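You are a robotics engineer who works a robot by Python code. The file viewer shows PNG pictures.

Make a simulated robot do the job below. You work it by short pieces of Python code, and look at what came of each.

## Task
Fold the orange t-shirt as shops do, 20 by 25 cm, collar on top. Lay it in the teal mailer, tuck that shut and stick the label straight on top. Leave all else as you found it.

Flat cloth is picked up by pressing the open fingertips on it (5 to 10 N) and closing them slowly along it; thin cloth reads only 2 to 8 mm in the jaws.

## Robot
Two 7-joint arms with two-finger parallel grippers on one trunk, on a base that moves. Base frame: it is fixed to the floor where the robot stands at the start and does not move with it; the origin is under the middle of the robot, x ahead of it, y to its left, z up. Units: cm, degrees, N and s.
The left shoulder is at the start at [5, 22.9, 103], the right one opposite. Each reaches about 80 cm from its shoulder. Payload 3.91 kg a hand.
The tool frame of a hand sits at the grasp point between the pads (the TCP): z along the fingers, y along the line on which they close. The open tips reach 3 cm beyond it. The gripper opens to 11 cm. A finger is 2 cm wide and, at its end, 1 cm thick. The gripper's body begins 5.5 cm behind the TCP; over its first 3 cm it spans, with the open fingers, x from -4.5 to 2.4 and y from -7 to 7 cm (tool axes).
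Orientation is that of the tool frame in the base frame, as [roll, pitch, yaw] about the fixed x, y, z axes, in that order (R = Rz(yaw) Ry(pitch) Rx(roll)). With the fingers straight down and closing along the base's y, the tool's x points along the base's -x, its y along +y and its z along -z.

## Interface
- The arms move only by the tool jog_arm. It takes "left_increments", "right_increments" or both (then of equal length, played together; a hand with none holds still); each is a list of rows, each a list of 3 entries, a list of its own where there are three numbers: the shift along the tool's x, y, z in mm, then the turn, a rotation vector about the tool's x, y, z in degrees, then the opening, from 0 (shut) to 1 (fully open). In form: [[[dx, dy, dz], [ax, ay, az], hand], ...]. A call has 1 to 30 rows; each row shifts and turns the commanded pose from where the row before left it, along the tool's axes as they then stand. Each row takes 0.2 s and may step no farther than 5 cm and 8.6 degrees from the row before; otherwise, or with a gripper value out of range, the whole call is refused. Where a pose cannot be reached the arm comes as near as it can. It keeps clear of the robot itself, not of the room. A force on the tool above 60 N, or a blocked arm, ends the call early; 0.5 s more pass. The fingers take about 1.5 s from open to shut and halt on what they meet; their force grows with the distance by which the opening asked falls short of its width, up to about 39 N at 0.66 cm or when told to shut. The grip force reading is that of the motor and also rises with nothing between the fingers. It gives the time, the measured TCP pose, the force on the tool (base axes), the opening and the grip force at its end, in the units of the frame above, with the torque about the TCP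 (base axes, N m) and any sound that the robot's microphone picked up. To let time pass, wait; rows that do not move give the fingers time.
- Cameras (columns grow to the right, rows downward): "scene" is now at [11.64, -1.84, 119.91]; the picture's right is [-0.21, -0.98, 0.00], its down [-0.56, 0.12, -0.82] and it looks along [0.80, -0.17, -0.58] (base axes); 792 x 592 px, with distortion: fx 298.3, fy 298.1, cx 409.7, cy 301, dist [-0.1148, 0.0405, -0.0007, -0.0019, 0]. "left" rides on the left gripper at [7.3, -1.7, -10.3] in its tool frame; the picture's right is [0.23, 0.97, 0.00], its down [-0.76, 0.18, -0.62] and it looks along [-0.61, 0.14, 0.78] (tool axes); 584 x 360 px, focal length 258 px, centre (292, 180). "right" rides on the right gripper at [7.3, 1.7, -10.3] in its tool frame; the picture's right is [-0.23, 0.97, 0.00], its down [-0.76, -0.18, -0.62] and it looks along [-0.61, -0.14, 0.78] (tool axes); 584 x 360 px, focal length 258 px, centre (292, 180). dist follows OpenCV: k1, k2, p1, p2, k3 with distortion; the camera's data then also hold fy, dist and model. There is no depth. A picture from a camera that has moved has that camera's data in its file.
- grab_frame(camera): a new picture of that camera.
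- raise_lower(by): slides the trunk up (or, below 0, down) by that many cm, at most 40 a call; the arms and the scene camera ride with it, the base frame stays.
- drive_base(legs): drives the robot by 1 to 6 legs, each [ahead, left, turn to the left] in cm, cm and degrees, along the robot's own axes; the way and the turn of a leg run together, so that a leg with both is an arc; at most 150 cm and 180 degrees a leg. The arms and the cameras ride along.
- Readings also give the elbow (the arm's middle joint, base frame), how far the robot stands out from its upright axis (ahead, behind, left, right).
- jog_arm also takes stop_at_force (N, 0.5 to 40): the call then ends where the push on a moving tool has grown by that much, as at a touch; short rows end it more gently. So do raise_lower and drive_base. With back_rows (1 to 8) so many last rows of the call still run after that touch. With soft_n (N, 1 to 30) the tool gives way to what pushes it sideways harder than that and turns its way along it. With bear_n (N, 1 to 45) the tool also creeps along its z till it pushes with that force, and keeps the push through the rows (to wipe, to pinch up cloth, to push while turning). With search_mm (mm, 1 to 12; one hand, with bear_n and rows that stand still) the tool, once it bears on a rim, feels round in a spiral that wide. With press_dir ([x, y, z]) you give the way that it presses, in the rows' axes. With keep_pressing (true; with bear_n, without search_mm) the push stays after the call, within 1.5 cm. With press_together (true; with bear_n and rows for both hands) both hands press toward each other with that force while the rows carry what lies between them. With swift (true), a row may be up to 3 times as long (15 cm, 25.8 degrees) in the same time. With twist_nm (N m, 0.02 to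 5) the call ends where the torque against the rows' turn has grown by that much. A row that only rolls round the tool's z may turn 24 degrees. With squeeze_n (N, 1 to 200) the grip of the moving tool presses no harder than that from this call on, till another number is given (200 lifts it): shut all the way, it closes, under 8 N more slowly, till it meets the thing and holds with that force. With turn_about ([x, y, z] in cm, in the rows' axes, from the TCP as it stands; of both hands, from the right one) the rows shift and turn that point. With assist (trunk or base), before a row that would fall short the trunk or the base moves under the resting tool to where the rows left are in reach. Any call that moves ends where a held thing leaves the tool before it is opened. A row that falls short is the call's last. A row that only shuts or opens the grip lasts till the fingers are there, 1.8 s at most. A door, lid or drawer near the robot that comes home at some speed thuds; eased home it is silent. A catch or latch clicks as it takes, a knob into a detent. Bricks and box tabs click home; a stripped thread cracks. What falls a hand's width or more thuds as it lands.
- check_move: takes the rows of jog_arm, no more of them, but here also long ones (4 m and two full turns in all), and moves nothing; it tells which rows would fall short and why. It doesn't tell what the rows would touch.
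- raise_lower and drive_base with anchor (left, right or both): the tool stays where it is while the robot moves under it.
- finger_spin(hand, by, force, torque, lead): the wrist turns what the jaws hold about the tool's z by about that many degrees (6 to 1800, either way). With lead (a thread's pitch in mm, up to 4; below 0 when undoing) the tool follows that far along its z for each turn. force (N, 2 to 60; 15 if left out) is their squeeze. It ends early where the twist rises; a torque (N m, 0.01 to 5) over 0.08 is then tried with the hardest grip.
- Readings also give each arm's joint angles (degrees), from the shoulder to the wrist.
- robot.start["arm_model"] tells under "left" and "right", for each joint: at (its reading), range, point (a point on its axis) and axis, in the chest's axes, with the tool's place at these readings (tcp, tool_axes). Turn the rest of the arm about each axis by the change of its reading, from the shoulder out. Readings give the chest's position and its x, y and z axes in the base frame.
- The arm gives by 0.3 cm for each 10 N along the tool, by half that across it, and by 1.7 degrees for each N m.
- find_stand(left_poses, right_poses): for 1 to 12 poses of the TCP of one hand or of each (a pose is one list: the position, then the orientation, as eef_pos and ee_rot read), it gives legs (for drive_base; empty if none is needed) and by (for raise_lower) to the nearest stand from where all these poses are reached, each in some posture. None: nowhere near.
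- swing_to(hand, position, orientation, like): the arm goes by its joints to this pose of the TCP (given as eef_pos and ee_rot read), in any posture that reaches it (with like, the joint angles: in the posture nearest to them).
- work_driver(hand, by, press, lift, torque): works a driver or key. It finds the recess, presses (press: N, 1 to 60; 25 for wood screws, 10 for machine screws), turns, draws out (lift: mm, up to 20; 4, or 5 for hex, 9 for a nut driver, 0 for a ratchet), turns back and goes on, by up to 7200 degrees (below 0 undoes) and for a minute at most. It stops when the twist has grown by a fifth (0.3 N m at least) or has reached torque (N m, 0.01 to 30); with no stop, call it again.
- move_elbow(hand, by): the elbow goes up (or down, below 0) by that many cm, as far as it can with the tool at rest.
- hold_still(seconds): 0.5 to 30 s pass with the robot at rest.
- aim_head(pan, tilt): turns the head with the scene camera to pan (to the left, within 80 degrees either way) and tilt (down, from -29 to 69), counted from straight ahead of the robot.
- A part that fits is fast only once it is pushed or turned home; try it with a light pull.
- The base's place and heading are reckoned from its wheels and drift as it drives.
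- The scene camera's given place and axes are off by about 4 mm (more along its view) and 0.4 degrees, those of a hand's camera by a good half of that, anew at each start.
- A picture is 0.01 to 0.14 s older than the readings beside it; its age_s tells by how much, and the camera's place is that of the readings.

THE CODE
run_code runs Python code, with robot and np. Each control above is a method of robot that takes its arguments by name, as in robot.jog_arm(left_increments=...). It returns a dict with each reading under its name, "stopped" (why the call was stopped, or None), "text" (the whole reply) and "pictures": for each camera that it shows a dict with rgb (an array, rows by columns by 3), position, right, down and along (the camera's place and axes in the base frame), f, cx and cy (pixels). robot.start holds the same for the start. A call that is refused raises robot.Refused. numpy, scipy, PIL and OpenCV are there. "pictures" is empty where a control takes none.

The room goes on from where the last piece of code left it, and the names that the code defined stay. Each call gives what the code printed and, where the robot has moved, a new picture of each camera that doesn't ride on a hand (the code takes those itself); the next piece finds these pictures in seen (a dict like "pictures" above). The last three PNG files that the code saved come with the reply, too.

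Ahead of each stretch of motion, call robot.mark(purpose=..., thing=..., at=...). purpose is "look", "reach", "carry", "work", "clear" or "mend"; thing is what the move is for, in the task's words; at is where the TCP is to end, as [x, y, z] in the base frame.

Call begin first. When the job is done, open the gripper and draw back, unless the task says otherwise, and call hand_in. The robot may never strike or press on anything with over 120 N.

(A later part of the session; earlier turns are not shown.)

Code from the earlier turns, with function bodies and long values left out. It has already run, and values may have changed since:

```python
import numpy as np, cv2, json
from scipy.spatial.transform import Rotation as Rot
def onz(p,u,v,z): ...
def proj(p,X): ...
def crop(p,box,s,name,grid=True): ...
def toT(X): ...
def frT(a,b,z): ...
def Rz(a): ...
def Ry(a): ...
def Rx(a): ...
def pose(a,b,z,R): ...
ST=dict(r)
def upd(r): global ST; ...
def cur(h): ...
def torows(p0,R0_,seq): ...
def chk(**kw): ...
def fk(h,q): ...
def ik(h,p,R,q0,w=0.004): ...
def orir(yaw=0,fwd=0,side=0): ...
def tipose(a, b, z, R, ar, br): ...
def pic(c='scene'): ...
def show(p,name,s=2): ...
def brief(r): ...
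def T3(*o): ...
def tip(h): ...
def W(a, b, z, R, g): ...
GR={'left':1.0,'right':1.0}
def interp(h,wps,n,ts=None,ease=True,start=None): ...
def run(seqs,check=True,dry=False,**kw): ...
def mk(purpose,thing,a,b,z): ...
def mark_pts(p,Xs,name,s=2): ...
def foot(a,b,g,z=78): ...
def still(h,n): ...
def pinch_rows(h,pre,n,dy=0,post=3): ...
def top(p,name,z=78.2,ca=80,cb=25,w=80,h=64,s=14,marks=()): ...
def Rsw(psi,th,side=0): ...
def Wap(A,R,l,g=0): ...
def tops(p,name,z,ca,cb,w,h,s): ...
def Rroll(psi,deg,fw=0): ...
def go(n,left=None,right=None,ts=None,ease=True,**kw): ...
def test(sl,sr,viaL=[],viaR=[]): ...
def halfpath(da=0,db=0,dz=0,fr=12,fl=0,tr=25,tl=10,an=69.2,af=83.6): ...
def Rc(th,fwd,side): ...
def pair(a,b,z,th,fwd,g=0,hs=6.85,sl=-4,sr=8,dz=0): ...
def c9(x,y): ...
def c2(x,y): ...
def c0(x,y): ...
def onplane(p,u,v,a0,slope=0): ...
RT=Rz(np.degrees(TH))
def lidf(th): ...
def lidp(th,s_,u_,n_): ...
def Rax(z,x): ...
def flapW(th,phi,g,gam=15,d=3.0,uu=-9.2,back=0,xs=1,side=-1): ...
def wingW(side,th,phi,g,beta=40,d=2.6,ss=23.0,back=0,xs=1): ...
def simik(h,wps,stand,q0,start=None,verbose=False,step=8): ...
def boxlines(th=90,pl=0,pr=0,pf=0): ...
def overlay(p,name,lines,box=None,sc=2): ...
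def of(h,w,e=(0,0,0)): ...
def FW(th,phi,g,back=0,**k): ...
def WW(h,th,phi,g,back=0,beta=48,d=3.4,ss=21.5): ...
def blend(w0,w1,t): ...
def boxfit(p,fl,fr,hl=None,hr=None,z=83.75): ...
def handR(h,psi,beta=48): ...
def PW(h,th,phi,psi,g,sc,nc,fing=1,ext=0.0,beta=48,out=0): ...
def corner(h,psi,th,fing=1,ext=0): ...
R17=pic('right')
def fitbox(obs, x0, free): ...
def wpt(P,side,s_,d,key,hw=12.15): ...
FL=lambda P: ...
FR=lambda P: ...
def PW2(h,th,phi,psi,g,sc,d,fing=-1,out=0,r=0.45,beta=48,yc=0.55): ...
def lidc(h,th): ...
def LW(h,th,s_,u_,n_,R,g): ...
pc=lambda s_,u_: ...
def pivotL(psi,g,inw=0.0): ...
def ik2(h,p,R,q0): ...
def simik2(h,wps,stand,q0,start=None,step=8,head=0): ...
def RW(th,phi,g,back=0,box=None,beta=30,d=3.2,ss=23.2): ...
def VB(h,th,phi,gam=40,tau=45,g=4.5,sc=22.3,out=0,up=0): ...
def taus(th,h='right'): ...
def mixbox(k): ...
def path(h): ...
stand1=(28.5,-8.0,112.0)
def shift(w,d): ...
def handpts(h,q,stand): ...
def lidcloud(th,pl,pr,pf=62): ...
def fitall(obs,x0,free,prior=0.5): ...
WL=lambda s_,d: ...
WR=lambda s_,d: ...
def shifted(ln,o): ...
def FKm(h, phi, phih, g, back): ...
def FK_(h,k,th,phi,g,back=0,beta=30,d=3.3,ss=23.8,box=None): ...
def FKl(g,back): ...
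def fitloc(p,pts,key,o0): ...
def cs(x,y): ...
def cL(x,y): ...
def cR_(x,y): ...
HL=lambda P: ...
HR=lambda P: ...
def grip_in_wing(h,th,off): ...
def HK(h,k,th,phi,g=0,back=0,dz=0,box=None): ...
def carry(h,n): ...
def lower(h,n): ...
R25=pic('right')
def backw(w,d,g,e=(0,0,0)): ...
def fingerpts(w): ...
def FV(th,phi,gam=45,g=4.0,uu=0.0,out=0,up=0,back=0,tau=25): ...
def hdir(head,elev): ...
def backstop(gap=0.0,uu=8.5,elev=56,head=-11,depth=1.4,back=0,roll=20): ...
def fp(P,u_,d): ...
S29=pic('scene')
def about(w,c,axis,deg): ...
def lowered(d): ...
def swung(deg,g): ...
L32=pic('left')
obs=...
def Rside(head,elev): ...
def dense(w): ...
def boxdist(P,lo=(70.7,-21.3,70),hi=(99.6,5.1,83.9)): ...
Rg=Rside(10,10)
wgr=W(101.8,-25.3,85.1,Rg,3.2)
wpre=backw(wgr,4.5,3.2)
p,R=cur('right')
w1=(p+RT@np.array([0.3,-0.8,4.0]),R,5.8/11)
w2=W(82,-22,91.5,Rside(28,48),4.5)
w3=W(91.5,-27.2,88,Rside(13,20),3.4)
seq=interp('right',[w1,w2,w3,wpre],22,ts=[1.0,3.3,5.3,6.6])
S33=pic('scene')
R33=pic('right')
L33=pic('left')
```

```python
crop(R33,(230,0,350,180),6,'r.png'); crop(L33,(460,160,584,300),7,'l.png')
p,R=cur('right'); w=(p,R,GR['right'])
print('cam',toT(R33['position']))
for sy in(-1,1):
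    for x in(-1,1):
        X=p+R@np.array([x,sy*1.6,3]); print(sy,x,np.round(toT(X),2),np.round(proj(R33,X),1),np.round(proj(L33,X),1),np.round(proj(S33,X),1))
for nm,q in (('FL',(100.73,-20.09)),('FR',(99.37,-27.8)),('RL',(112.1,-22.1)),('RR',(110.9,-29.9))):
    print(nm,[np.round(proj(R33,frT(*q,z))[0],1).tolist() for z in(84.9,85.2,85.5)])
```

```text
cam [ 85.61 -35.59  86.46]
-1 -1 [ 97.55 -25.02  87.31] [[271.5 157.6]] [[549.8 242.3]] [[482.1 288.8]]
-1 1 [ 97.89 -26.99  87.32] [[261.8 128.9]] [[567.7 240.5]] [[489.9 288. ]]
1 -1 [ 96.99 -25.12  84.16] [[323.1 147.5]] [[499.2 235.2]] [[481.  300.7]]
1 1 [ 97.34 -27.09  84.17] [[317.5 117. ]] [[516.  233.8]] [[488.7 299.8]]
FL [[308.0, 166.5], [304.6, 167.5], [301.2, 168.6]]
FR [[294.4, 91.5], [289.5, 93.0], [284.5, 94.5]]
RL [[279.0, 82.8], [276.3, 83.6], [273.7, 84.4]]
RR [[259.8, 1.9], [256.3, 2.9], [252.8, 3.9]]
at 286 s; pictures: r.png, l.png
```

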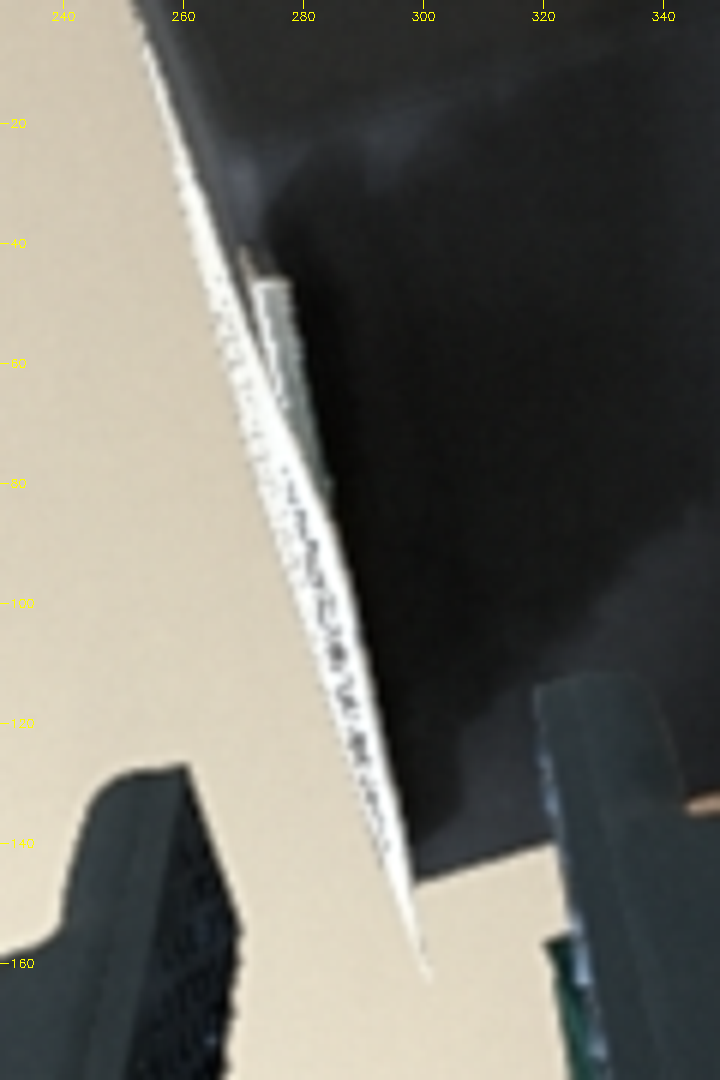

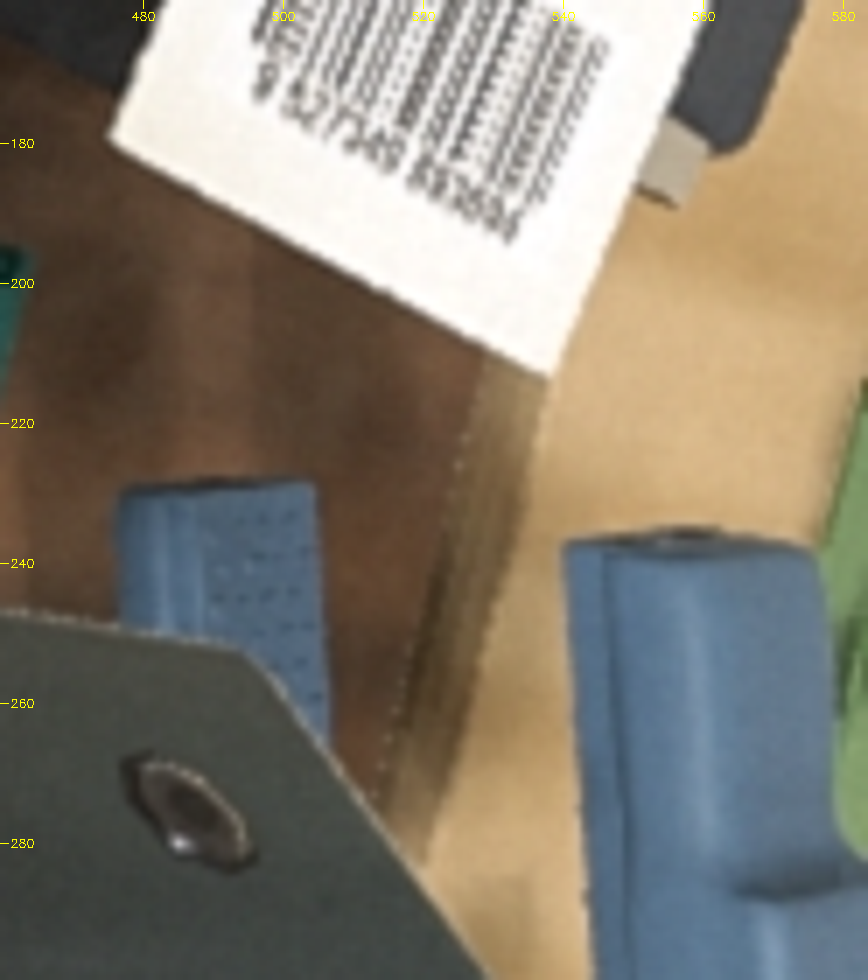

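```python
from scipy.optimize import least_squares
p,R=cur('right')
tp={(-1,-1):((269.8,153.7),(540.2,237.5)),(-1,1):((260.5,127.3),None),(1,1):((318.7,113.8),(504.5,228.5)),(1,-1):(None,(487.5,229.3))}
def camadj(c,d,rv=(0,0,0)):
    Q=Rot.from_rotvec(np.radians(rv)).as_matrix(); o=dict(c); o['position']=np.array(c['position'])+RT@np.array(d)
    for k in('right','down','along'): o[k]=Q@np.array(c[k])
    return o
def labc(x):
    c=np.array([x[0],x[1],x[2]]); h=np.radians(x[3]); e=np.array([np.cos(h),np.sin(h),0]); u=np.array([-np.sin(h),np.cos(h),0])
    return c+x[4]/2*u,c-x[4]/2*u,c+x[4]/2*u+x[5]*e,c-x[4]/2*u+x[5]*e
def res(x):
    Lc=camadj(L33,x[6:9],x[9:12]); Rc_=camadj(R33,x[12:15],x[15:18]); Sc=camadj(S33,x[18:21]); e=[]
    for (sy,xx),(a,b) in tp.items():
        X=p+R@np.array([xx,sy*1.6,3])
        if a: e+=list(proj(Rc_,X)[0]-a)
        if b: e+=list(proj(Lc,X)[0]-b)
    FL,FR,RL,RR=[frT(*q) for q in labc(x)]
    for c,X,uv in((Lc,FL,(475,179)),(Lc,FR,(538.2,213.5)),(Lc,RL,(538,21.3)),(Rc_,FL,(301,163)),(Rc_,FR,(286,87)),(Rc_,RR,(252,0)),(Sc,FL,(459,288.2)),(Sc,RL,(460.4,264.2)),(Sc,RR,(488.3,266.6))):
        wgt=0.3 if uv==(252,0) else (0.6 if uv==(286,87) else 1)
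        e+=list(wgt*(proj(c,X)[0]-uv))
    e+=list(x[6:9]/0.6)+list(x[9:12]/0.4)+list(x[12:15]/0.2)+list(x[15:18]/0.25)+list(x[18:21]/0.6)
    return np.array(e)
s=least_squares(res,np.array([100,-24,85.3,-10,8,12]+[0]*15,float)); LB=s.x
print(np.round(s.x,2),np.round(s.fun[:30],1)); print(np.round(labc(s.x),2))
```

```text
[ 99.76 -24.42  85.37  -9.8    7.64  11.34  -0.2   -1.34  -0.07  -0.21
   0.02  -0.11  -0.05   0.12   0.02  -0.05   0.05   0.16  -0.13  -0.61
  -0.13] [ 1.   1.2 -1.8 -0.7  0.5 -1.4 -1.7  0.1  1.1  0.5  0.7  1.   0.6 -0.1
 -0.3 -0.3  0.1 -0.1  0.8  0.8 -0.3 -0.2  0.5 -0.2  0.1 -0.6  0.4  0.3
  0.   0.5]
[[100.41 -20.66  85.37]
 [ 99.11 -28.19  85.37]
 [111.59 -22.59  85.37]
 [110.29 -30.12  85.37]]
at 286 s; pictures: none, as the robot has not moved
```

```python
wgr=W(101.3,-25.65,85.3,Rg,2.2)
mk('reach','label',101.3,-25.65,85.3)
seq=interp('right',[wgr],6)+[(wgr[0],wgr[1],0.0)]*3
r=run({'right':seq})
S34=pic('scene'); R34=pic('right'); L34=pic('left')
crop(S34,(420,240,560,350),7,'s.png'); crop(R34,(150,0,450,240),4,'r.png'); crop(L34,(420,0,584,300),3.5,'l.png')
```

```text
t 289.0 stopped: None
l T [98.64 -6.32 85.81] rot [166.4, -33.0, -1.7] F [0.0, 0.1, -0.2] w 0.0 gf 2.4 q [77.7, 1.0, -86.8, 39.8, 62.2, -50.9, -128.8]
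r T [ 98.42 -26.2   86.29] rot [-99.2, 0.3, -90.9] F [-2.1, -2.2, 7.4] w 0.03 gf 28.0 q [53.0, 32.5, -70.9, 72.0, -30.8, -27.1, 7.5]
["right joints allow a turn about the tool's z of: [280.0, -230.0]"]
 tip right [101.34 -25.69  85.81]
at 289 s; pictures: scene, s.png, r.png, l.png
```

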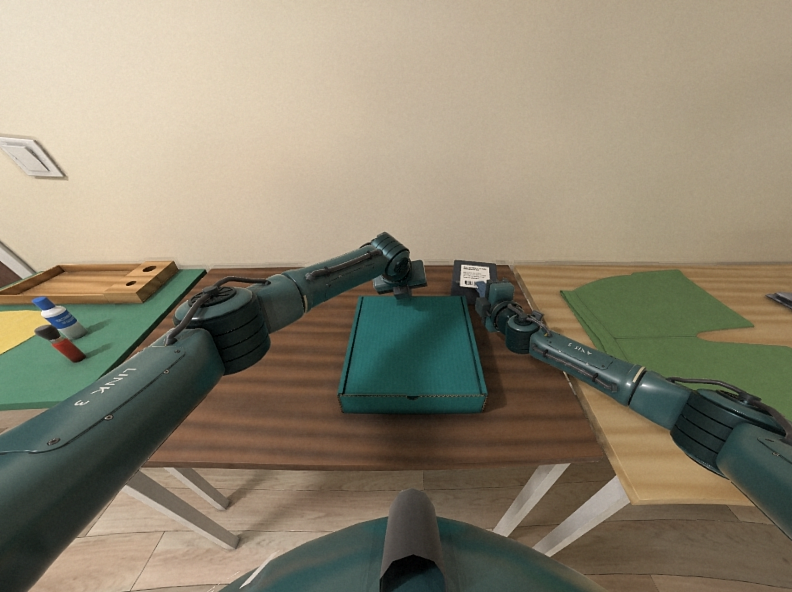

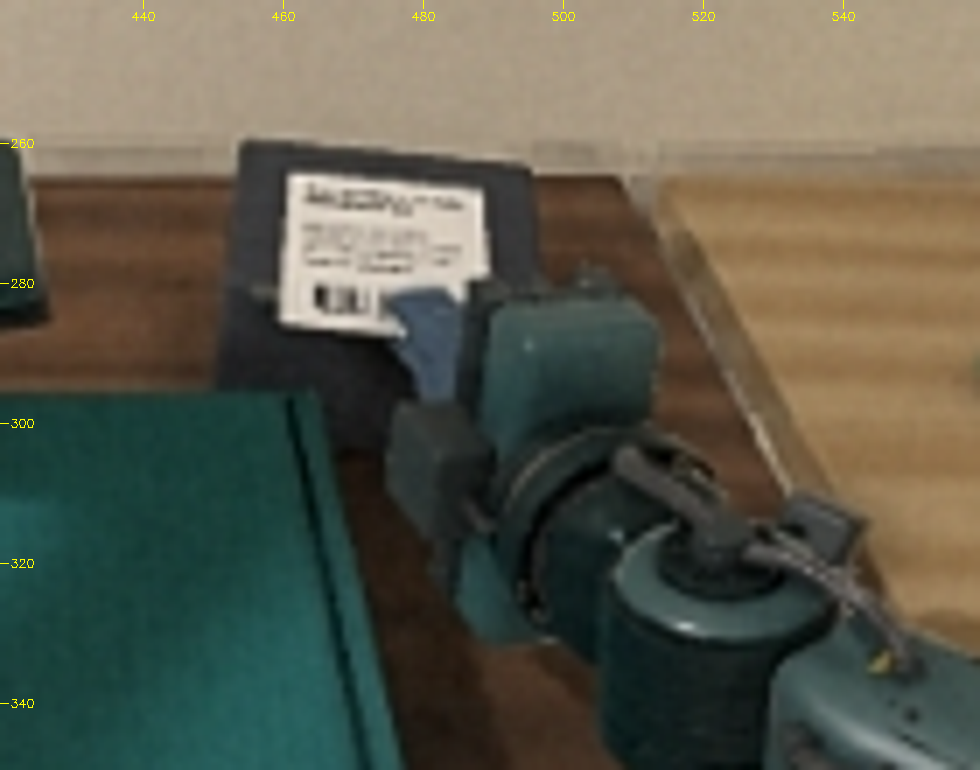

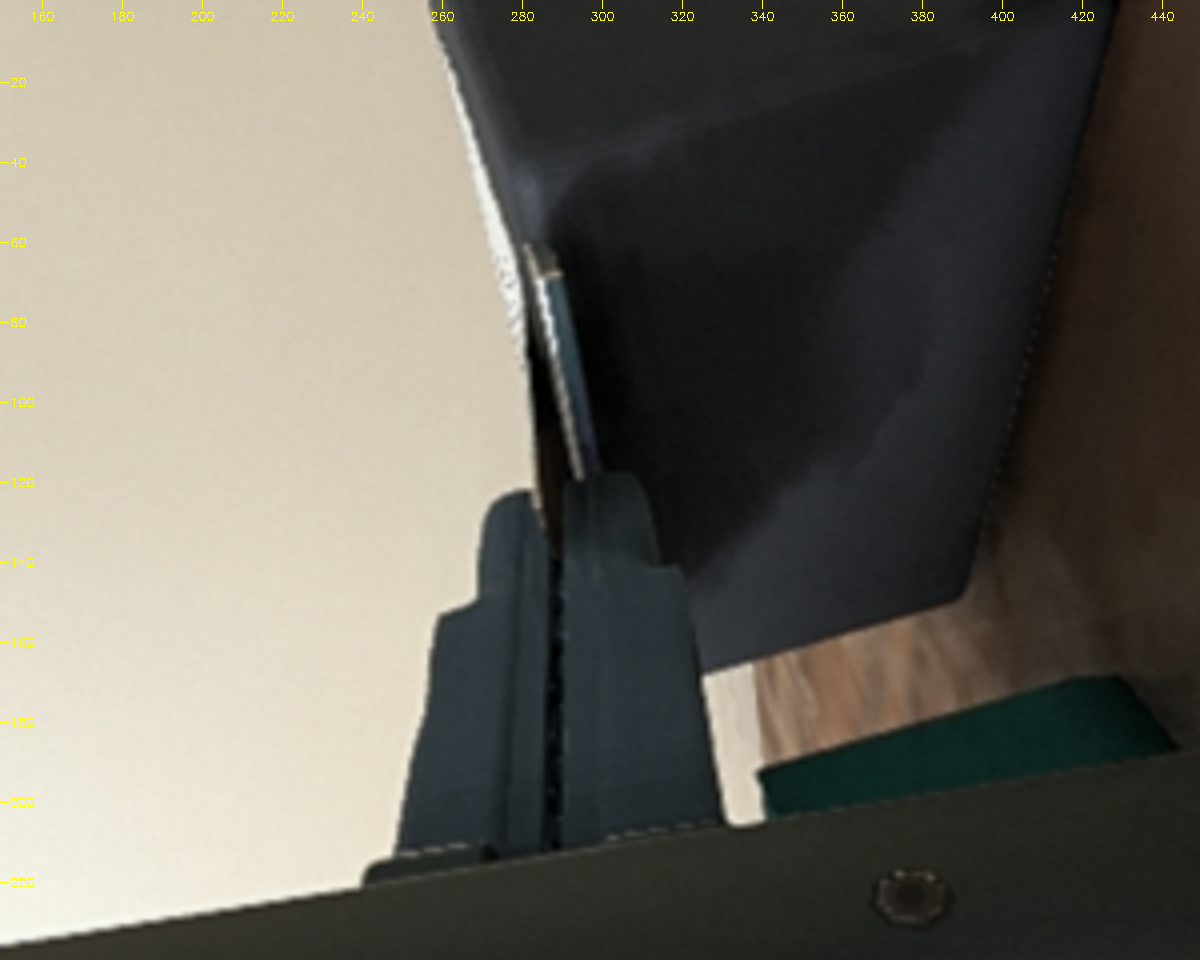

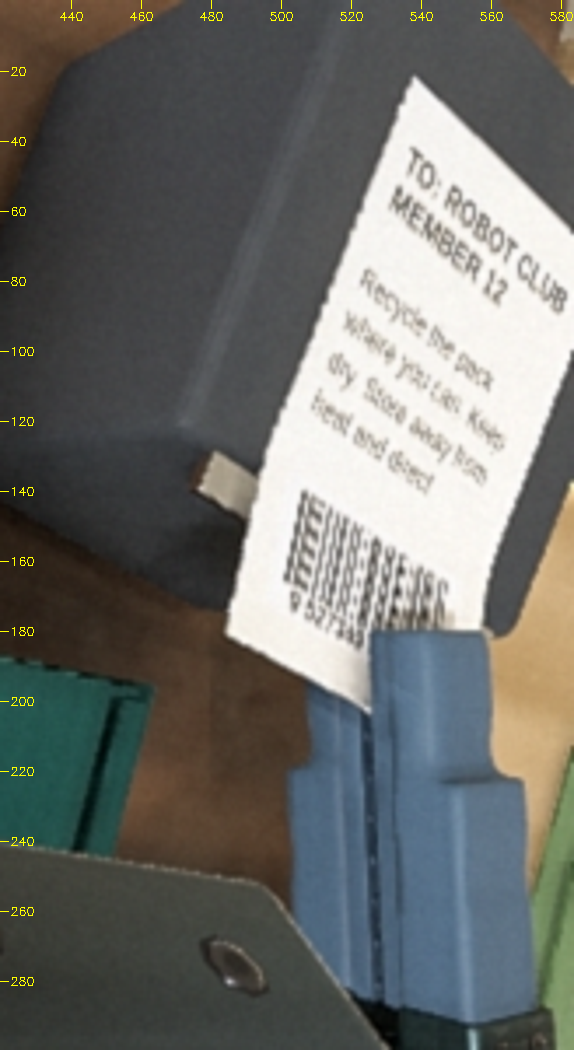

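```python
p,R=cur('right'); w0=(p,R,0.0)
e=np.array([np.cos(np.radians(-9.8)),np.sin(np.radians(-9.8)),0])
w1=shift(w0,-1.0*e+[0,0,1.1]); w2=shift(w0,-4.0*e+[0,0,3.5])
mk('carry','label',*(tip('right')-4*e+[0,0,3]))
r=go(8,right=[w1,w2],stop_at_force=16)
S35=pic('scene'); R35=pic('right'); L35=pic('left')
crop(S35,(420,240,560,350),7,'s.png'); crop(R35,(150,0,450,240),4,'r.png'); crop(L35,(420,0,584,300),3.5,'l.png')
```

```text
t 291.6 stopped: None
l T [98.68 -6.32 85.78] rot [166.4, -33.0, -1.8] F [0.0, 0.0, 0.0] w 0.0 gf 3.0 q [77.8, 1.0, -86.8, 39.8, 62.2, -50.9, -128.8]
r T [ 94.52 -25.47  89.39] rot [-100.1, -0.1, -90.9] F [0.4, 0.0, 0.0] w 0.03 gf 27.3 q [54.8, 39.4, -74.0, 87.7, -20.7, -36.3, 0.3]
["right joints allow a turn about the tool's z of: [230.0, -230.0]"]
 tip right [ 97.43 -24.96  88.86]
at 292 s; pictures: scene, s.png, r.png, l.png
```

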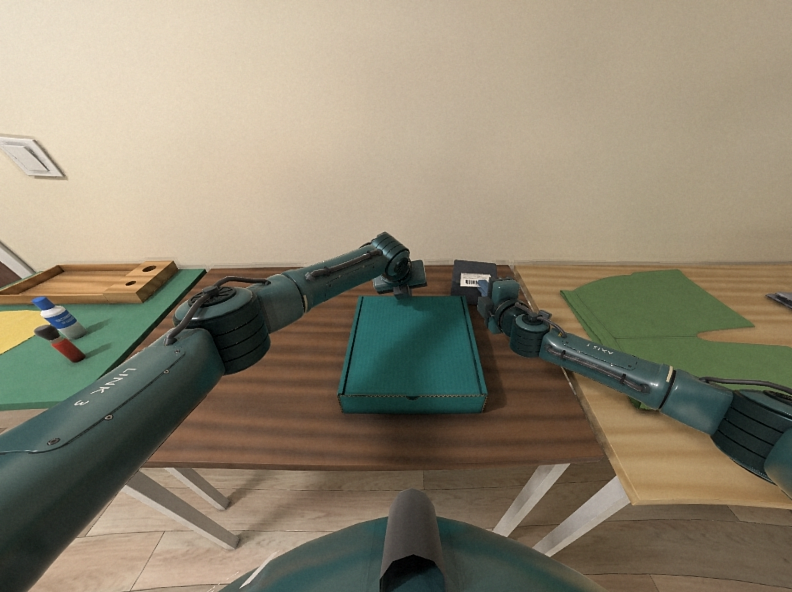

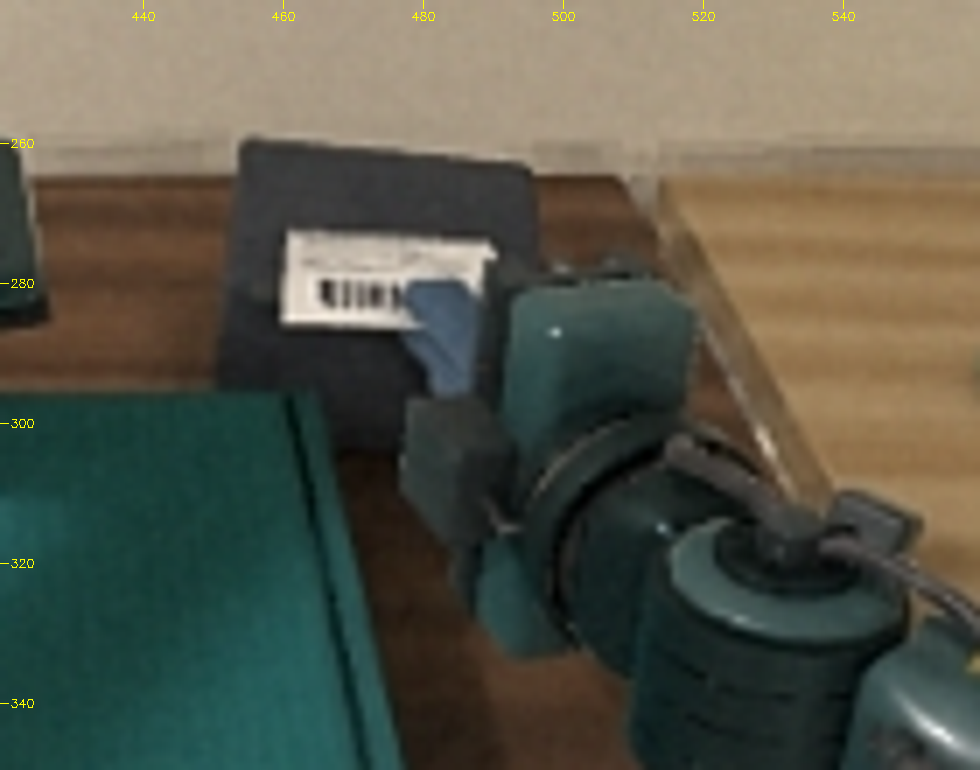

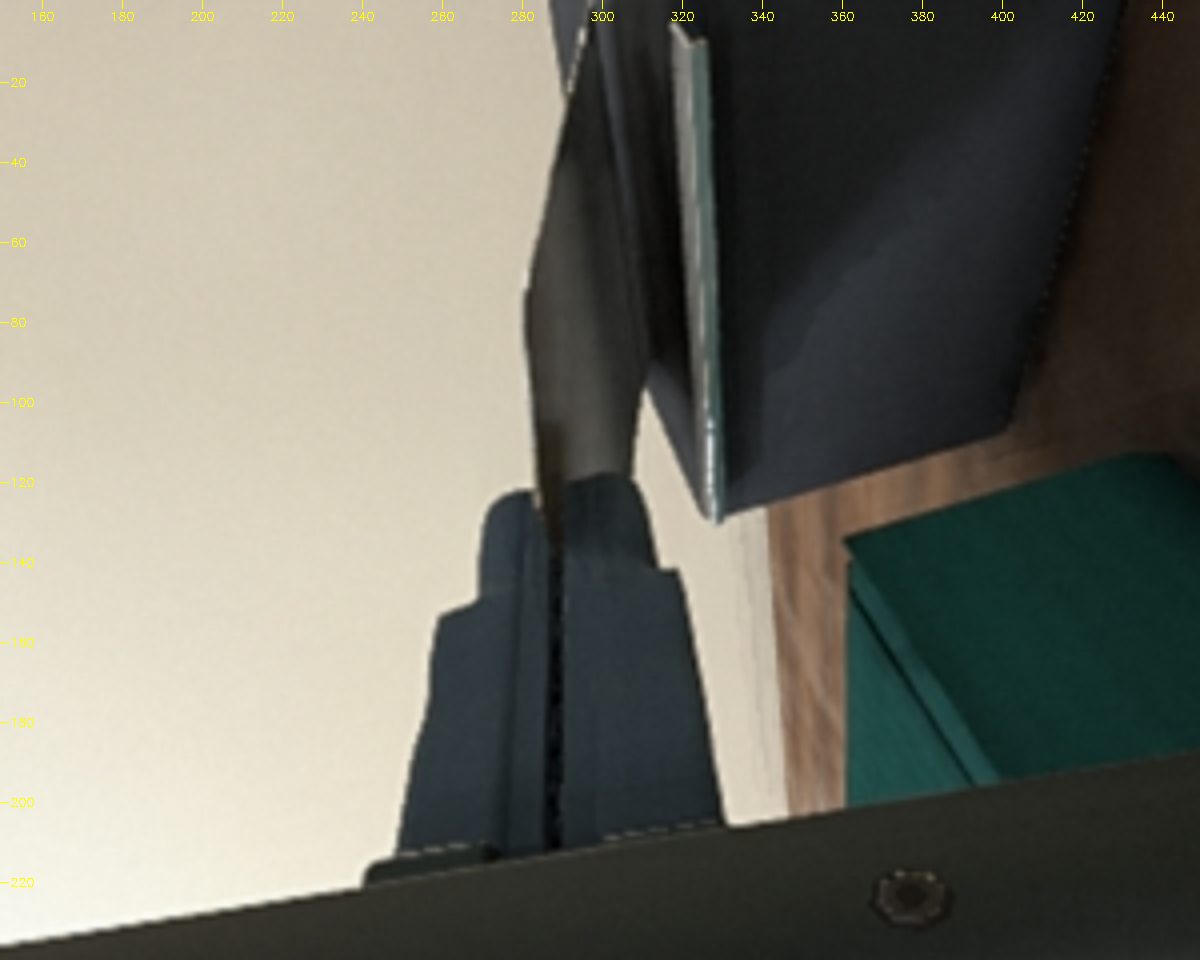

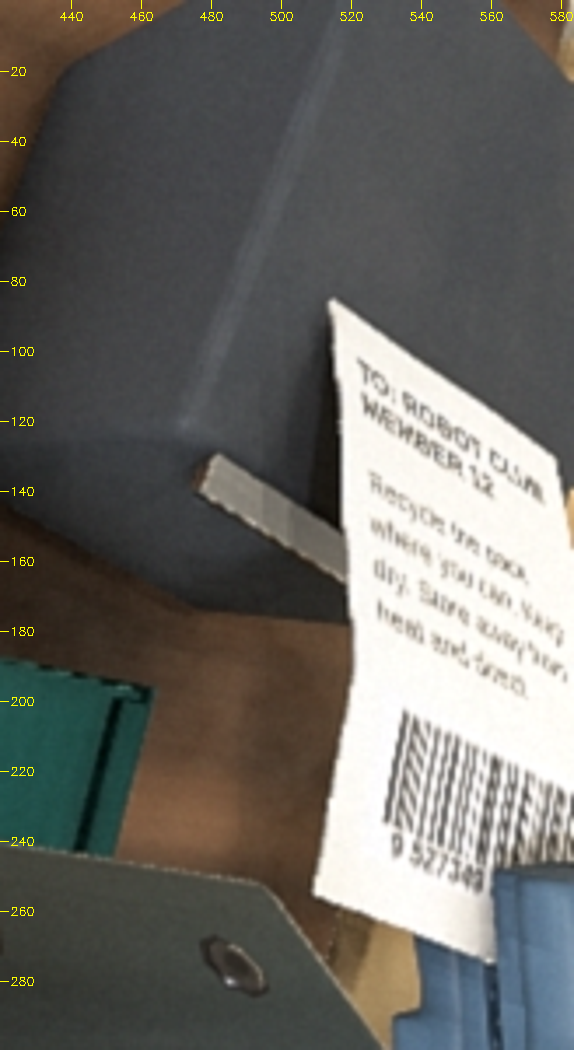

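```python
def Rlab(phi,delta=20.0,yaw=0.13):
    # hand orientation holding the label: label axis heading yaw, pitched phi down, transverse axis level
    Q=Rz(yaw)@Ry(phi)@Rz(delta)
    return Rax(Q@[1,0,0],Q@[0,-1,0])
def RL(head,elev): return Rax(hdir(head,elev),(0,0,1))
def handpts(w,h):
    P=list(dense(w)[:-8])
    sy=1 if h=='right' else -1
    loc=[(x,sy*y,z) for x in(5,9.5) for y in(-0.8,4.2) for z in(-9,-13)]+[(4.5*np.cos(t),4.5*np.sin(t),z) for t in np.arange(0,6.28,0.8) for z in(-12,-16,-20,-23)]
    return np.array(P+[toT(w[0]+w[1]@np.array(l)) for l in loc])
from scipy.spatial.distance import cdist
pl,Rl=cur('left'); print(np.round(RT.T@Rl,2))
wr=[W(95,-24,94,Rlab(10,yaw=-7),0),W(88,-16,96.5,Rlab(10,yaw=-2),0),W(83.5,-9.6,95,Rlab(12),0)]
wl=[shift((pl,Rl,0.0),(0,0.6,3.5)),W(96,0,91,RL(-40,55),0),W(92,0.5,91,RL(-75,52),0)]
n=20
sr=interp('right',wr,n,ts=[1.3,2.6,3.7]); sl=interp('left',wl,n,ts=[0.7,2.2,3.7])
for a,b in zip(sl,sr): print(np.round(toT(a[0]+3*a[1][:,2]),1),np.round(toT(b[0]+3*b[1][:,2]),1),round(cdist(handpts(a,'left'),handpts(b,'right')).min(),1),round(boxdist(handpts(a,'left')).min(),1),round(boxdist(handpts(b,'right')).min(),1))
wlp=W(89.5,-7.6,84.6,RL(-75,52),0); wlp2=W(80.3,-7.6,84.6,RL(-75,52),0)
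wrp=W(81.5,-9.6,85.8,Rlab(38),0); wrp2=W(76,-9.6,85.0,Rlab(38),1.0)
ql=simik2('left',sl[3::4]+[wlp,wlp2],stand1,ST['left_joint angles'],start=cur('left'))
qr=simik2('right',sr[3::4]+[wrp,wrp2],stand1,ST['right_joint angles'],start=cur('right'))
print(cdist(handpts(wlp,'left'),handpts(wrp,'right')).min(),cdist(handpts(wlp2,'left'),handpts(wrp2,'right')).min(),boxdist(handpts(wrp,'right')).min(),boxdist(handpts(wrp,'right')[32:]).min())
run({'left':sl,'right':sr},dry=True)
```

```text
[[ 0.83  0.03  0.56]
 [ 0.13 -0.98 -0.15]
 [ 0.54  0.2  -0.82]]
[100.4  -6.8  83.9] [ 97.4 -25.   89.4] 9.9 -0.1 1.0
[100.4  -6.7  84.6] [ 97.3 -24.9  90. ] 10.0 -0.0 1.3
[100.4  -6.6  85.4] [ 97.1 -24.9  90.7] 10.2 0.8 1.9
[100.4  -6.4  86.2] [ 96.8 -24.8  91.4] 10.4 1.6 2.6
[100.4  -6.1  87. ] [ 96.5 -24.6  92.1] 10.8 2.3 3.3
[100.2  -5.6  87.7] [ 96.  -24.4  92.9] 12.0 3.1 4.0
[99.7 -4.6 88.6] [ 95.4 -24.2  93.6] 13.5 4.0 4.7
[99.  -3.4 89.4] [ 94.8 -23.8  94.2] 15.2 4.8 5.4
[98.1 -2.  90.1] [ 93.7 -22.9  94.8] 16.0 5.5 6.0
[97.2 -0.9 90.7] [ 92.4 -21.5  95.4] 16.0 6.1 6.5
[96.3 -0.1 91. ] [ 90.9 -19.7  96. ] 15.3 6.5 6.9
[95.7  0.1 91. ] [ 89.5 -17.9  96.3] 14.3 6.5 7.2
[95.   0.2 91. ] [ 88.3 -16.3  96.5] 13.5 6.5 7.2
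[94.5  0.3 91. ] [ 87.3 -15.   96.5] 13.0 6.5 7.3
[93.9  0.4 91. ] [ 86.4 -13.8  96.3] 12.5 6.5 7.2
[93.4  0.4 91. ] [ 85.6 -12.7  96.1] 12.1 6.5 7.0
[93.   0.5 91. ] [ 84.9 -11.8  95.9] 11.8 6.5 6.8
[92.6  0.5 91. ] [ 84.3 -10.9  95.6] 11.5 6.5 6.6
[92.3  0.5 91. ] [ 83.9 -10.2  95.3] 11.3 6.5 6.3
[92.   0.5 91. ] [83.5 -9.6 95. ] 11.2 6.5 6.0
   [  80.    4.  -86.   45.   63.  -54. -128.] 0.0 0.0 el [ 64.  15. 107.] wr [ 88.  -3. 104.]
   [  82.   15.  -84.   57.   70.  -55. -150.] 0.0 0.0 el [ 64.  21. 108.] wr [ 87.   2. 107.]
   [  94.   26. -103.   72.   90.  -45. -172.] 0.7 4.4 el [ 62.  27. 113.] wr [ 85.   8. 109.]
   [ 104.   30. -120.   85.   90.  -28. -172.] 2.5 16.6 el [ 61.  29. 118.] wr [ 81.   9. 107.]
   [ 115.   24. -142.   91.   90.   -7. -172.] 3.4 23.7 el [ 60.  27. 123.] wr [ 78.  10. 105.]
   [ 104.   17. -135.   85.   90.  -10. -172.] 2.9 20.2 el [ 63.  22. 118.] wr [ 78.   4. 100.]
   [ 109.   22. -136.  100.   90.  -11. -172.] 1.8 12.7 el [ 62.  25. 120.] wr [ 73.   5. 101.]
   [ 57.  41. -74.  92. -16. -37.  -1.] 0.0 0.0 el [ 54. -50.  99.] wr [ 76. -29.  95.]
   [ 59.  45. -75.  99. -12. -39.  -3.] 0.0 0.0 el [ 54. -51. 100.] wr [ 74. -29.  98.]
   [ 60.  43. -76. 111. -10. -49.  -6.] 0.0 0.0 el [ 54. -51. 100.] wr [ 69. -24. 100.]
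   [ 59.  38. -78. 116. -10. -57.  -7.] 0.0 0.0 el [ 56. -48.  99.] wr [ 65. -20. 100.]
   [ 57.  34. -79. 117. -12. -61.  -8.] 0.0 0.0 el [ 56. -46.  98.] wr [ 63. -17.  99.]
   [ 58.  33. -80. 113.  16. -62. -12.] 0.0 0.0 el [ 57. -46.  98.] wr [ 65. -17.  99.]
   [ 54.  35. -82. 122.   9. -68.  -7.] 0.0 0.0 el [ 55. -47.  97.] wr [ 60. -17.  98.]
5.607067595380791 2.2939789762446097 0.9014206203623019 1.0324898831189557
CHECK: left hand would fall short: row 12, 13, 14, 15, 16, 17, 18, 19 (row 12: joint 7 at its end (1 is at the shoulder); short by 0.7 cm and 6.0 degrees; another posture of the arm reaches the last pose; with assist the robot looks for a place from which the rows are in reach)
at 292 s; pictures: scene
```

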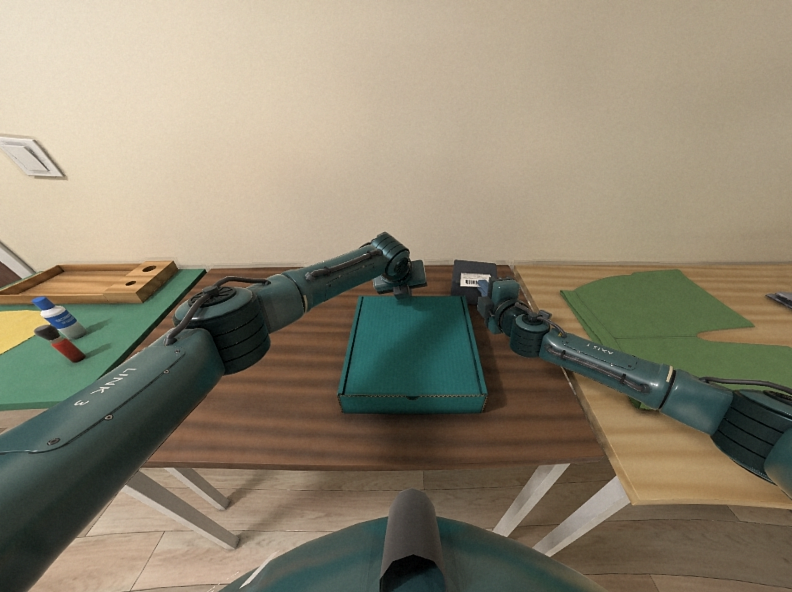

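```python
RLp=Rax((0.15,-0.52,-0.84),(1,0,0))
wl=[shift((pl,Rl,0.0),(0,0.6,3.5)),W(96,-1.5,90.5,Rax((0.36,-0.35,-0.86),(1,0,0.3)),0),W(91,-1.0,89.5,RLp,0)]
sl=interp('left',wl,n,ts=[0.7,2.2,3.7])
for a,b in list(zip(sl,sr))[::2]: print(np.round(toT(a[0]+3*a[1][:,2]),1),np.round(toT(b[0]+3*b[1][:,2]),1),round(cdist(handpts(a,'left'),handpts(b,'right')).min(),1),round(boxdist(handpts(a,'left')).min(),1),round(boxdist(handpts(b,'right')).min(),1))
wlp=W(89.5,-8.2,84.6,RLp,0); wlp2=W(80.5,-8.2,84.6,RLp,0); wrp2=W(75,-12,85.0,Rlab(38),1.0)
ql=simik2('left',sl[3::4]+[wlp,wlp2],stand1,ST['left_joint angles'],start=cur('left'))
print(cdist(handpts(wlp,'left'),handpts(wrp,'right')).min(),cdist(handpts(wlp2,'left'),handpts(wrp2,'right')).min())
print(chk(left=sl,right=sr)); print(chk(left=[sl[-1],wlp,wlp,wlp2],right=[sr[-1],wrp,wrp2,wrp2]))
```

```text
[100.4  -6.7  83.9] [ 97.4 -25.   89.4] 9.9 -0.1 1.0
[100.4  -6.5  85.4] [ 97.1 -24.9  90.7] 10.2 0.8 1.9
[100.4  -6.1  86.9] [ 96.5 -24.6  92.1] 10.8 2.3 3.3
[99.7 -4.9 88.4] [ 95.4 -24.2  93.6] 12.6 3.8 4.7
[98.2 -3.  89.7] [ 93.7 -22.9  94.8] 14.3 5.1 6.0
[96.4 -1.6 90.5] [ 90.9 -19.7  96. ] 13.8 5.9 6.9
[94.9 -1.3 90.5] [ 88.3 -16.3  96.5] 11.1 5.9 7.2
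[93.5 -1.1 90.4] [ 86.4 -13.8  96.3] 9.4 5.8 7.2
[92.3 -1.  90.1] [ 84.9 -11.8  95.9] 8.2 5.5 6.8
[91.4 -1.  89.7] [ 83.9 -10.2  95.3] 7.5 5.1 6.3
   [  80.    4.  -86.   45.   63.  -54. -128.] 0.0 0.0 el [ 64.  15. 107.] wr [ 88.  -3. 104.]
   [  82.   11.  -81.   51.   72.  -59. -137.] 0.0 0.0 el [ 64.  19. 108.] wr [ 89.   1. 108.]
   [  81.   19.  -76.   58.   82.  -65. -145.] 0.0 0.0 el [ 63.  23. 108.] wr [ 88.   7. 110.]
   [  78.   22.  -73.   60.   89.  -69. -146.] 0.0 0.0 el [ 62.  25. 107.] wr [ 88.   9. 109.]
   [  76.   24.  -71.   61.   94.  -71. -146.] 0.0 0.0 el [ 62.  26. 106.] wr [ 88.  10. 108.]
   [  72.   16.  -74.   61.   89.  -63. -140.] 0.0 0.0 el [ 63.  22. 103.] wr [ 86.   3. 103.]
   [  69.   28.  -77.   90.   81.  -61. -121.] 0.0 0.0 el [ 60.  28. 102.] wr [ 77.   3. 103.]
5.04206690636598 3.366103444602495
every row is in reach
every row is in reach
at 292 s; pictures: scene
```

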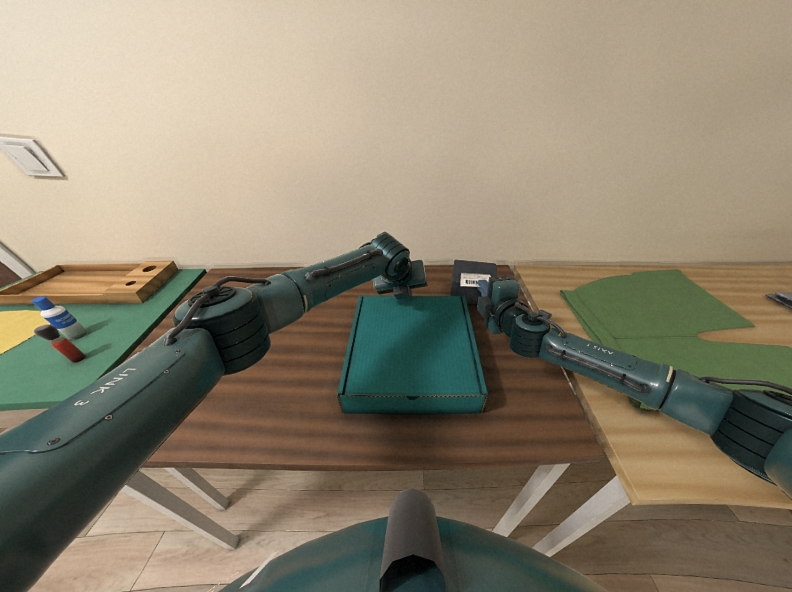

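```python
mk('carry','label',83.5,-9.6,95)
r=run({'left':sl,'right':sr})
S36=pic('scene'); R36=pic('right'); L36=pic('left')
crop(S36,(320,230,560,430),4.5,'s.png'); crop(R36,(0,0,584,360),2,'r.png'); crop(L36,(0,0,584,360),2,'l.png')
```

```text
t 295.9 stopped: None
l T [90.54  0.54 92.  ] rot [147.9, -7.4, -6.2] F [-0.2, -0.1, -0.2] w 0.0 gf 2.6 q [76.3, 23.4, -70.9, 60.7, 93.9, -70.3, -146.2]
r T [ 80.65 -10.64  95.57] rot [-101.1, 4.0, -80.8] F [-0.3, 0.2, 0.1] w 0.03 gf 27.2 q [57.8, 34.1, -80.2, 117.5, -12.5, -61.2, -6.8]
["left joints allow a turn about the tool's z of: [20.0, -320.0]", "right joints allow a turn about the tool's z of: [170.0, -230.0]"]
 tip left [91.   -1.03 89.48]
 tip right [83.4  -9.59 94.99]
at 296 s; pictures: scene, s.png, r.png, l.png
```

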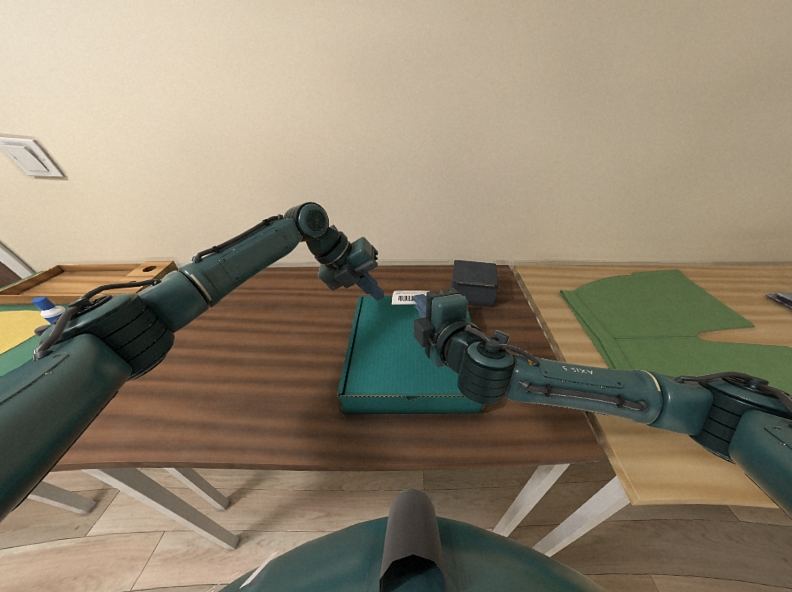

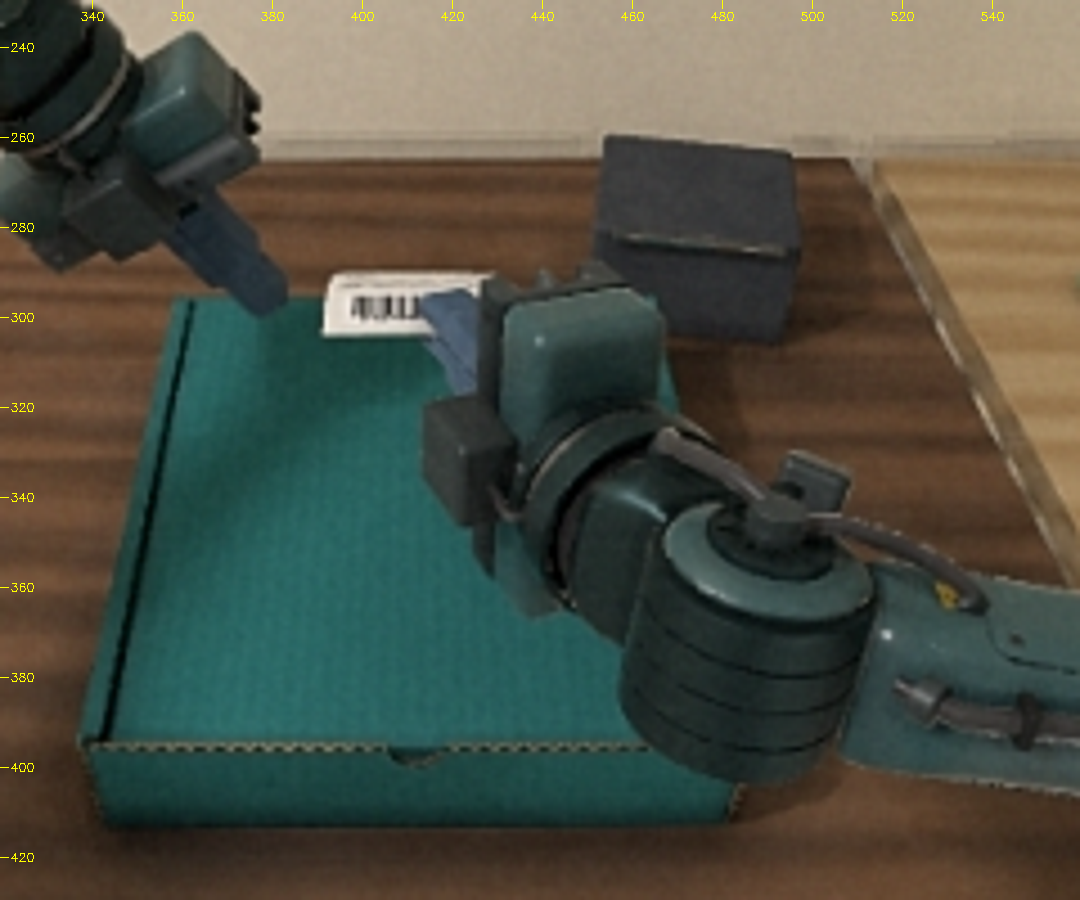

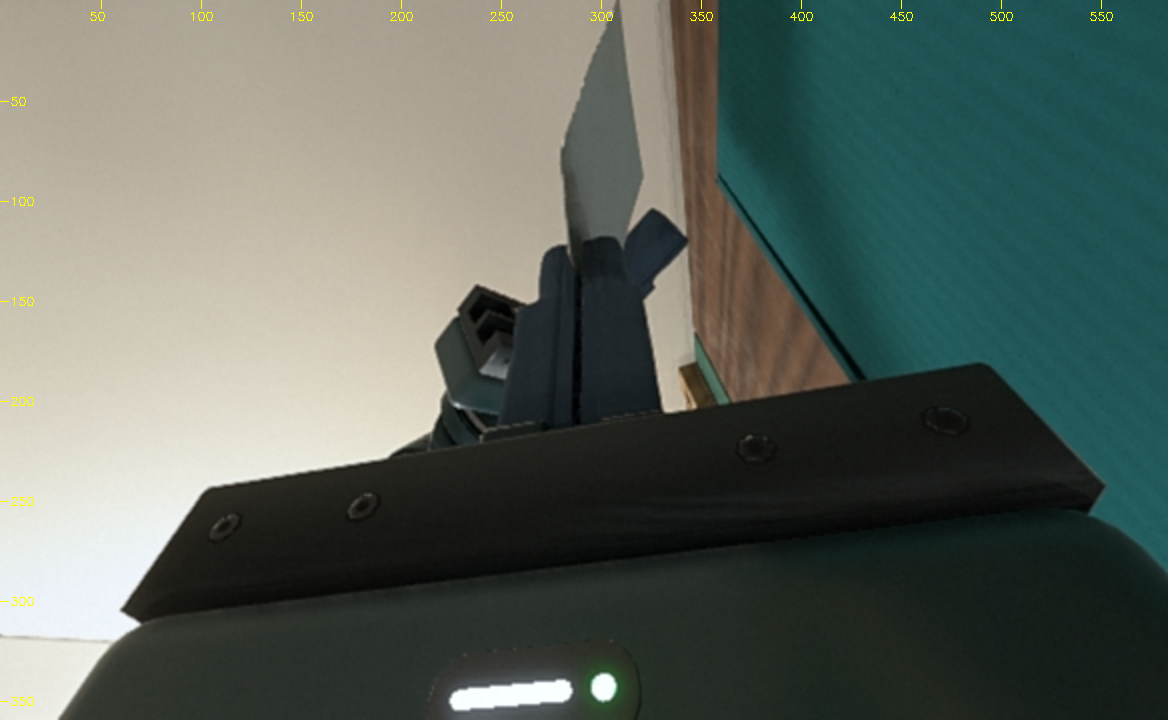

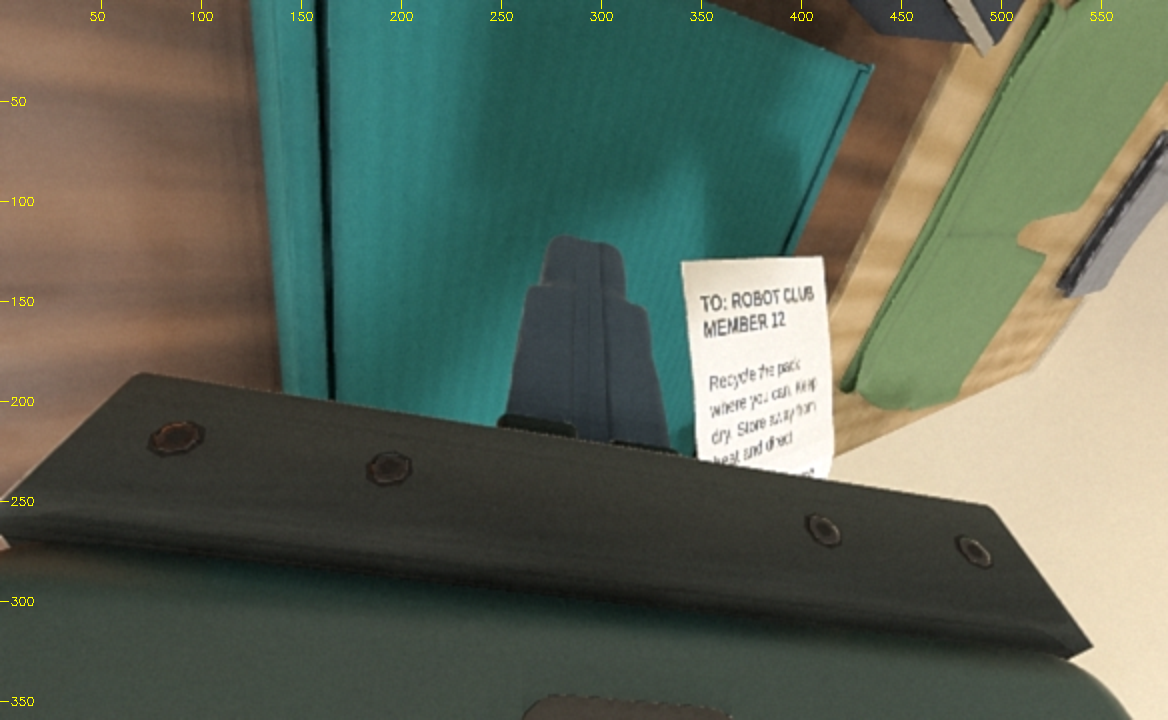

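```python
crop(L36,(320,110,440,250),7,'l.png'); crop(S36,(380,280,440,315),16,'s.png'); crop(R36,(260,0,360,150),7,'r.png')
```

```text
at 296 s; pictures: l.png, s.png, r.png
```

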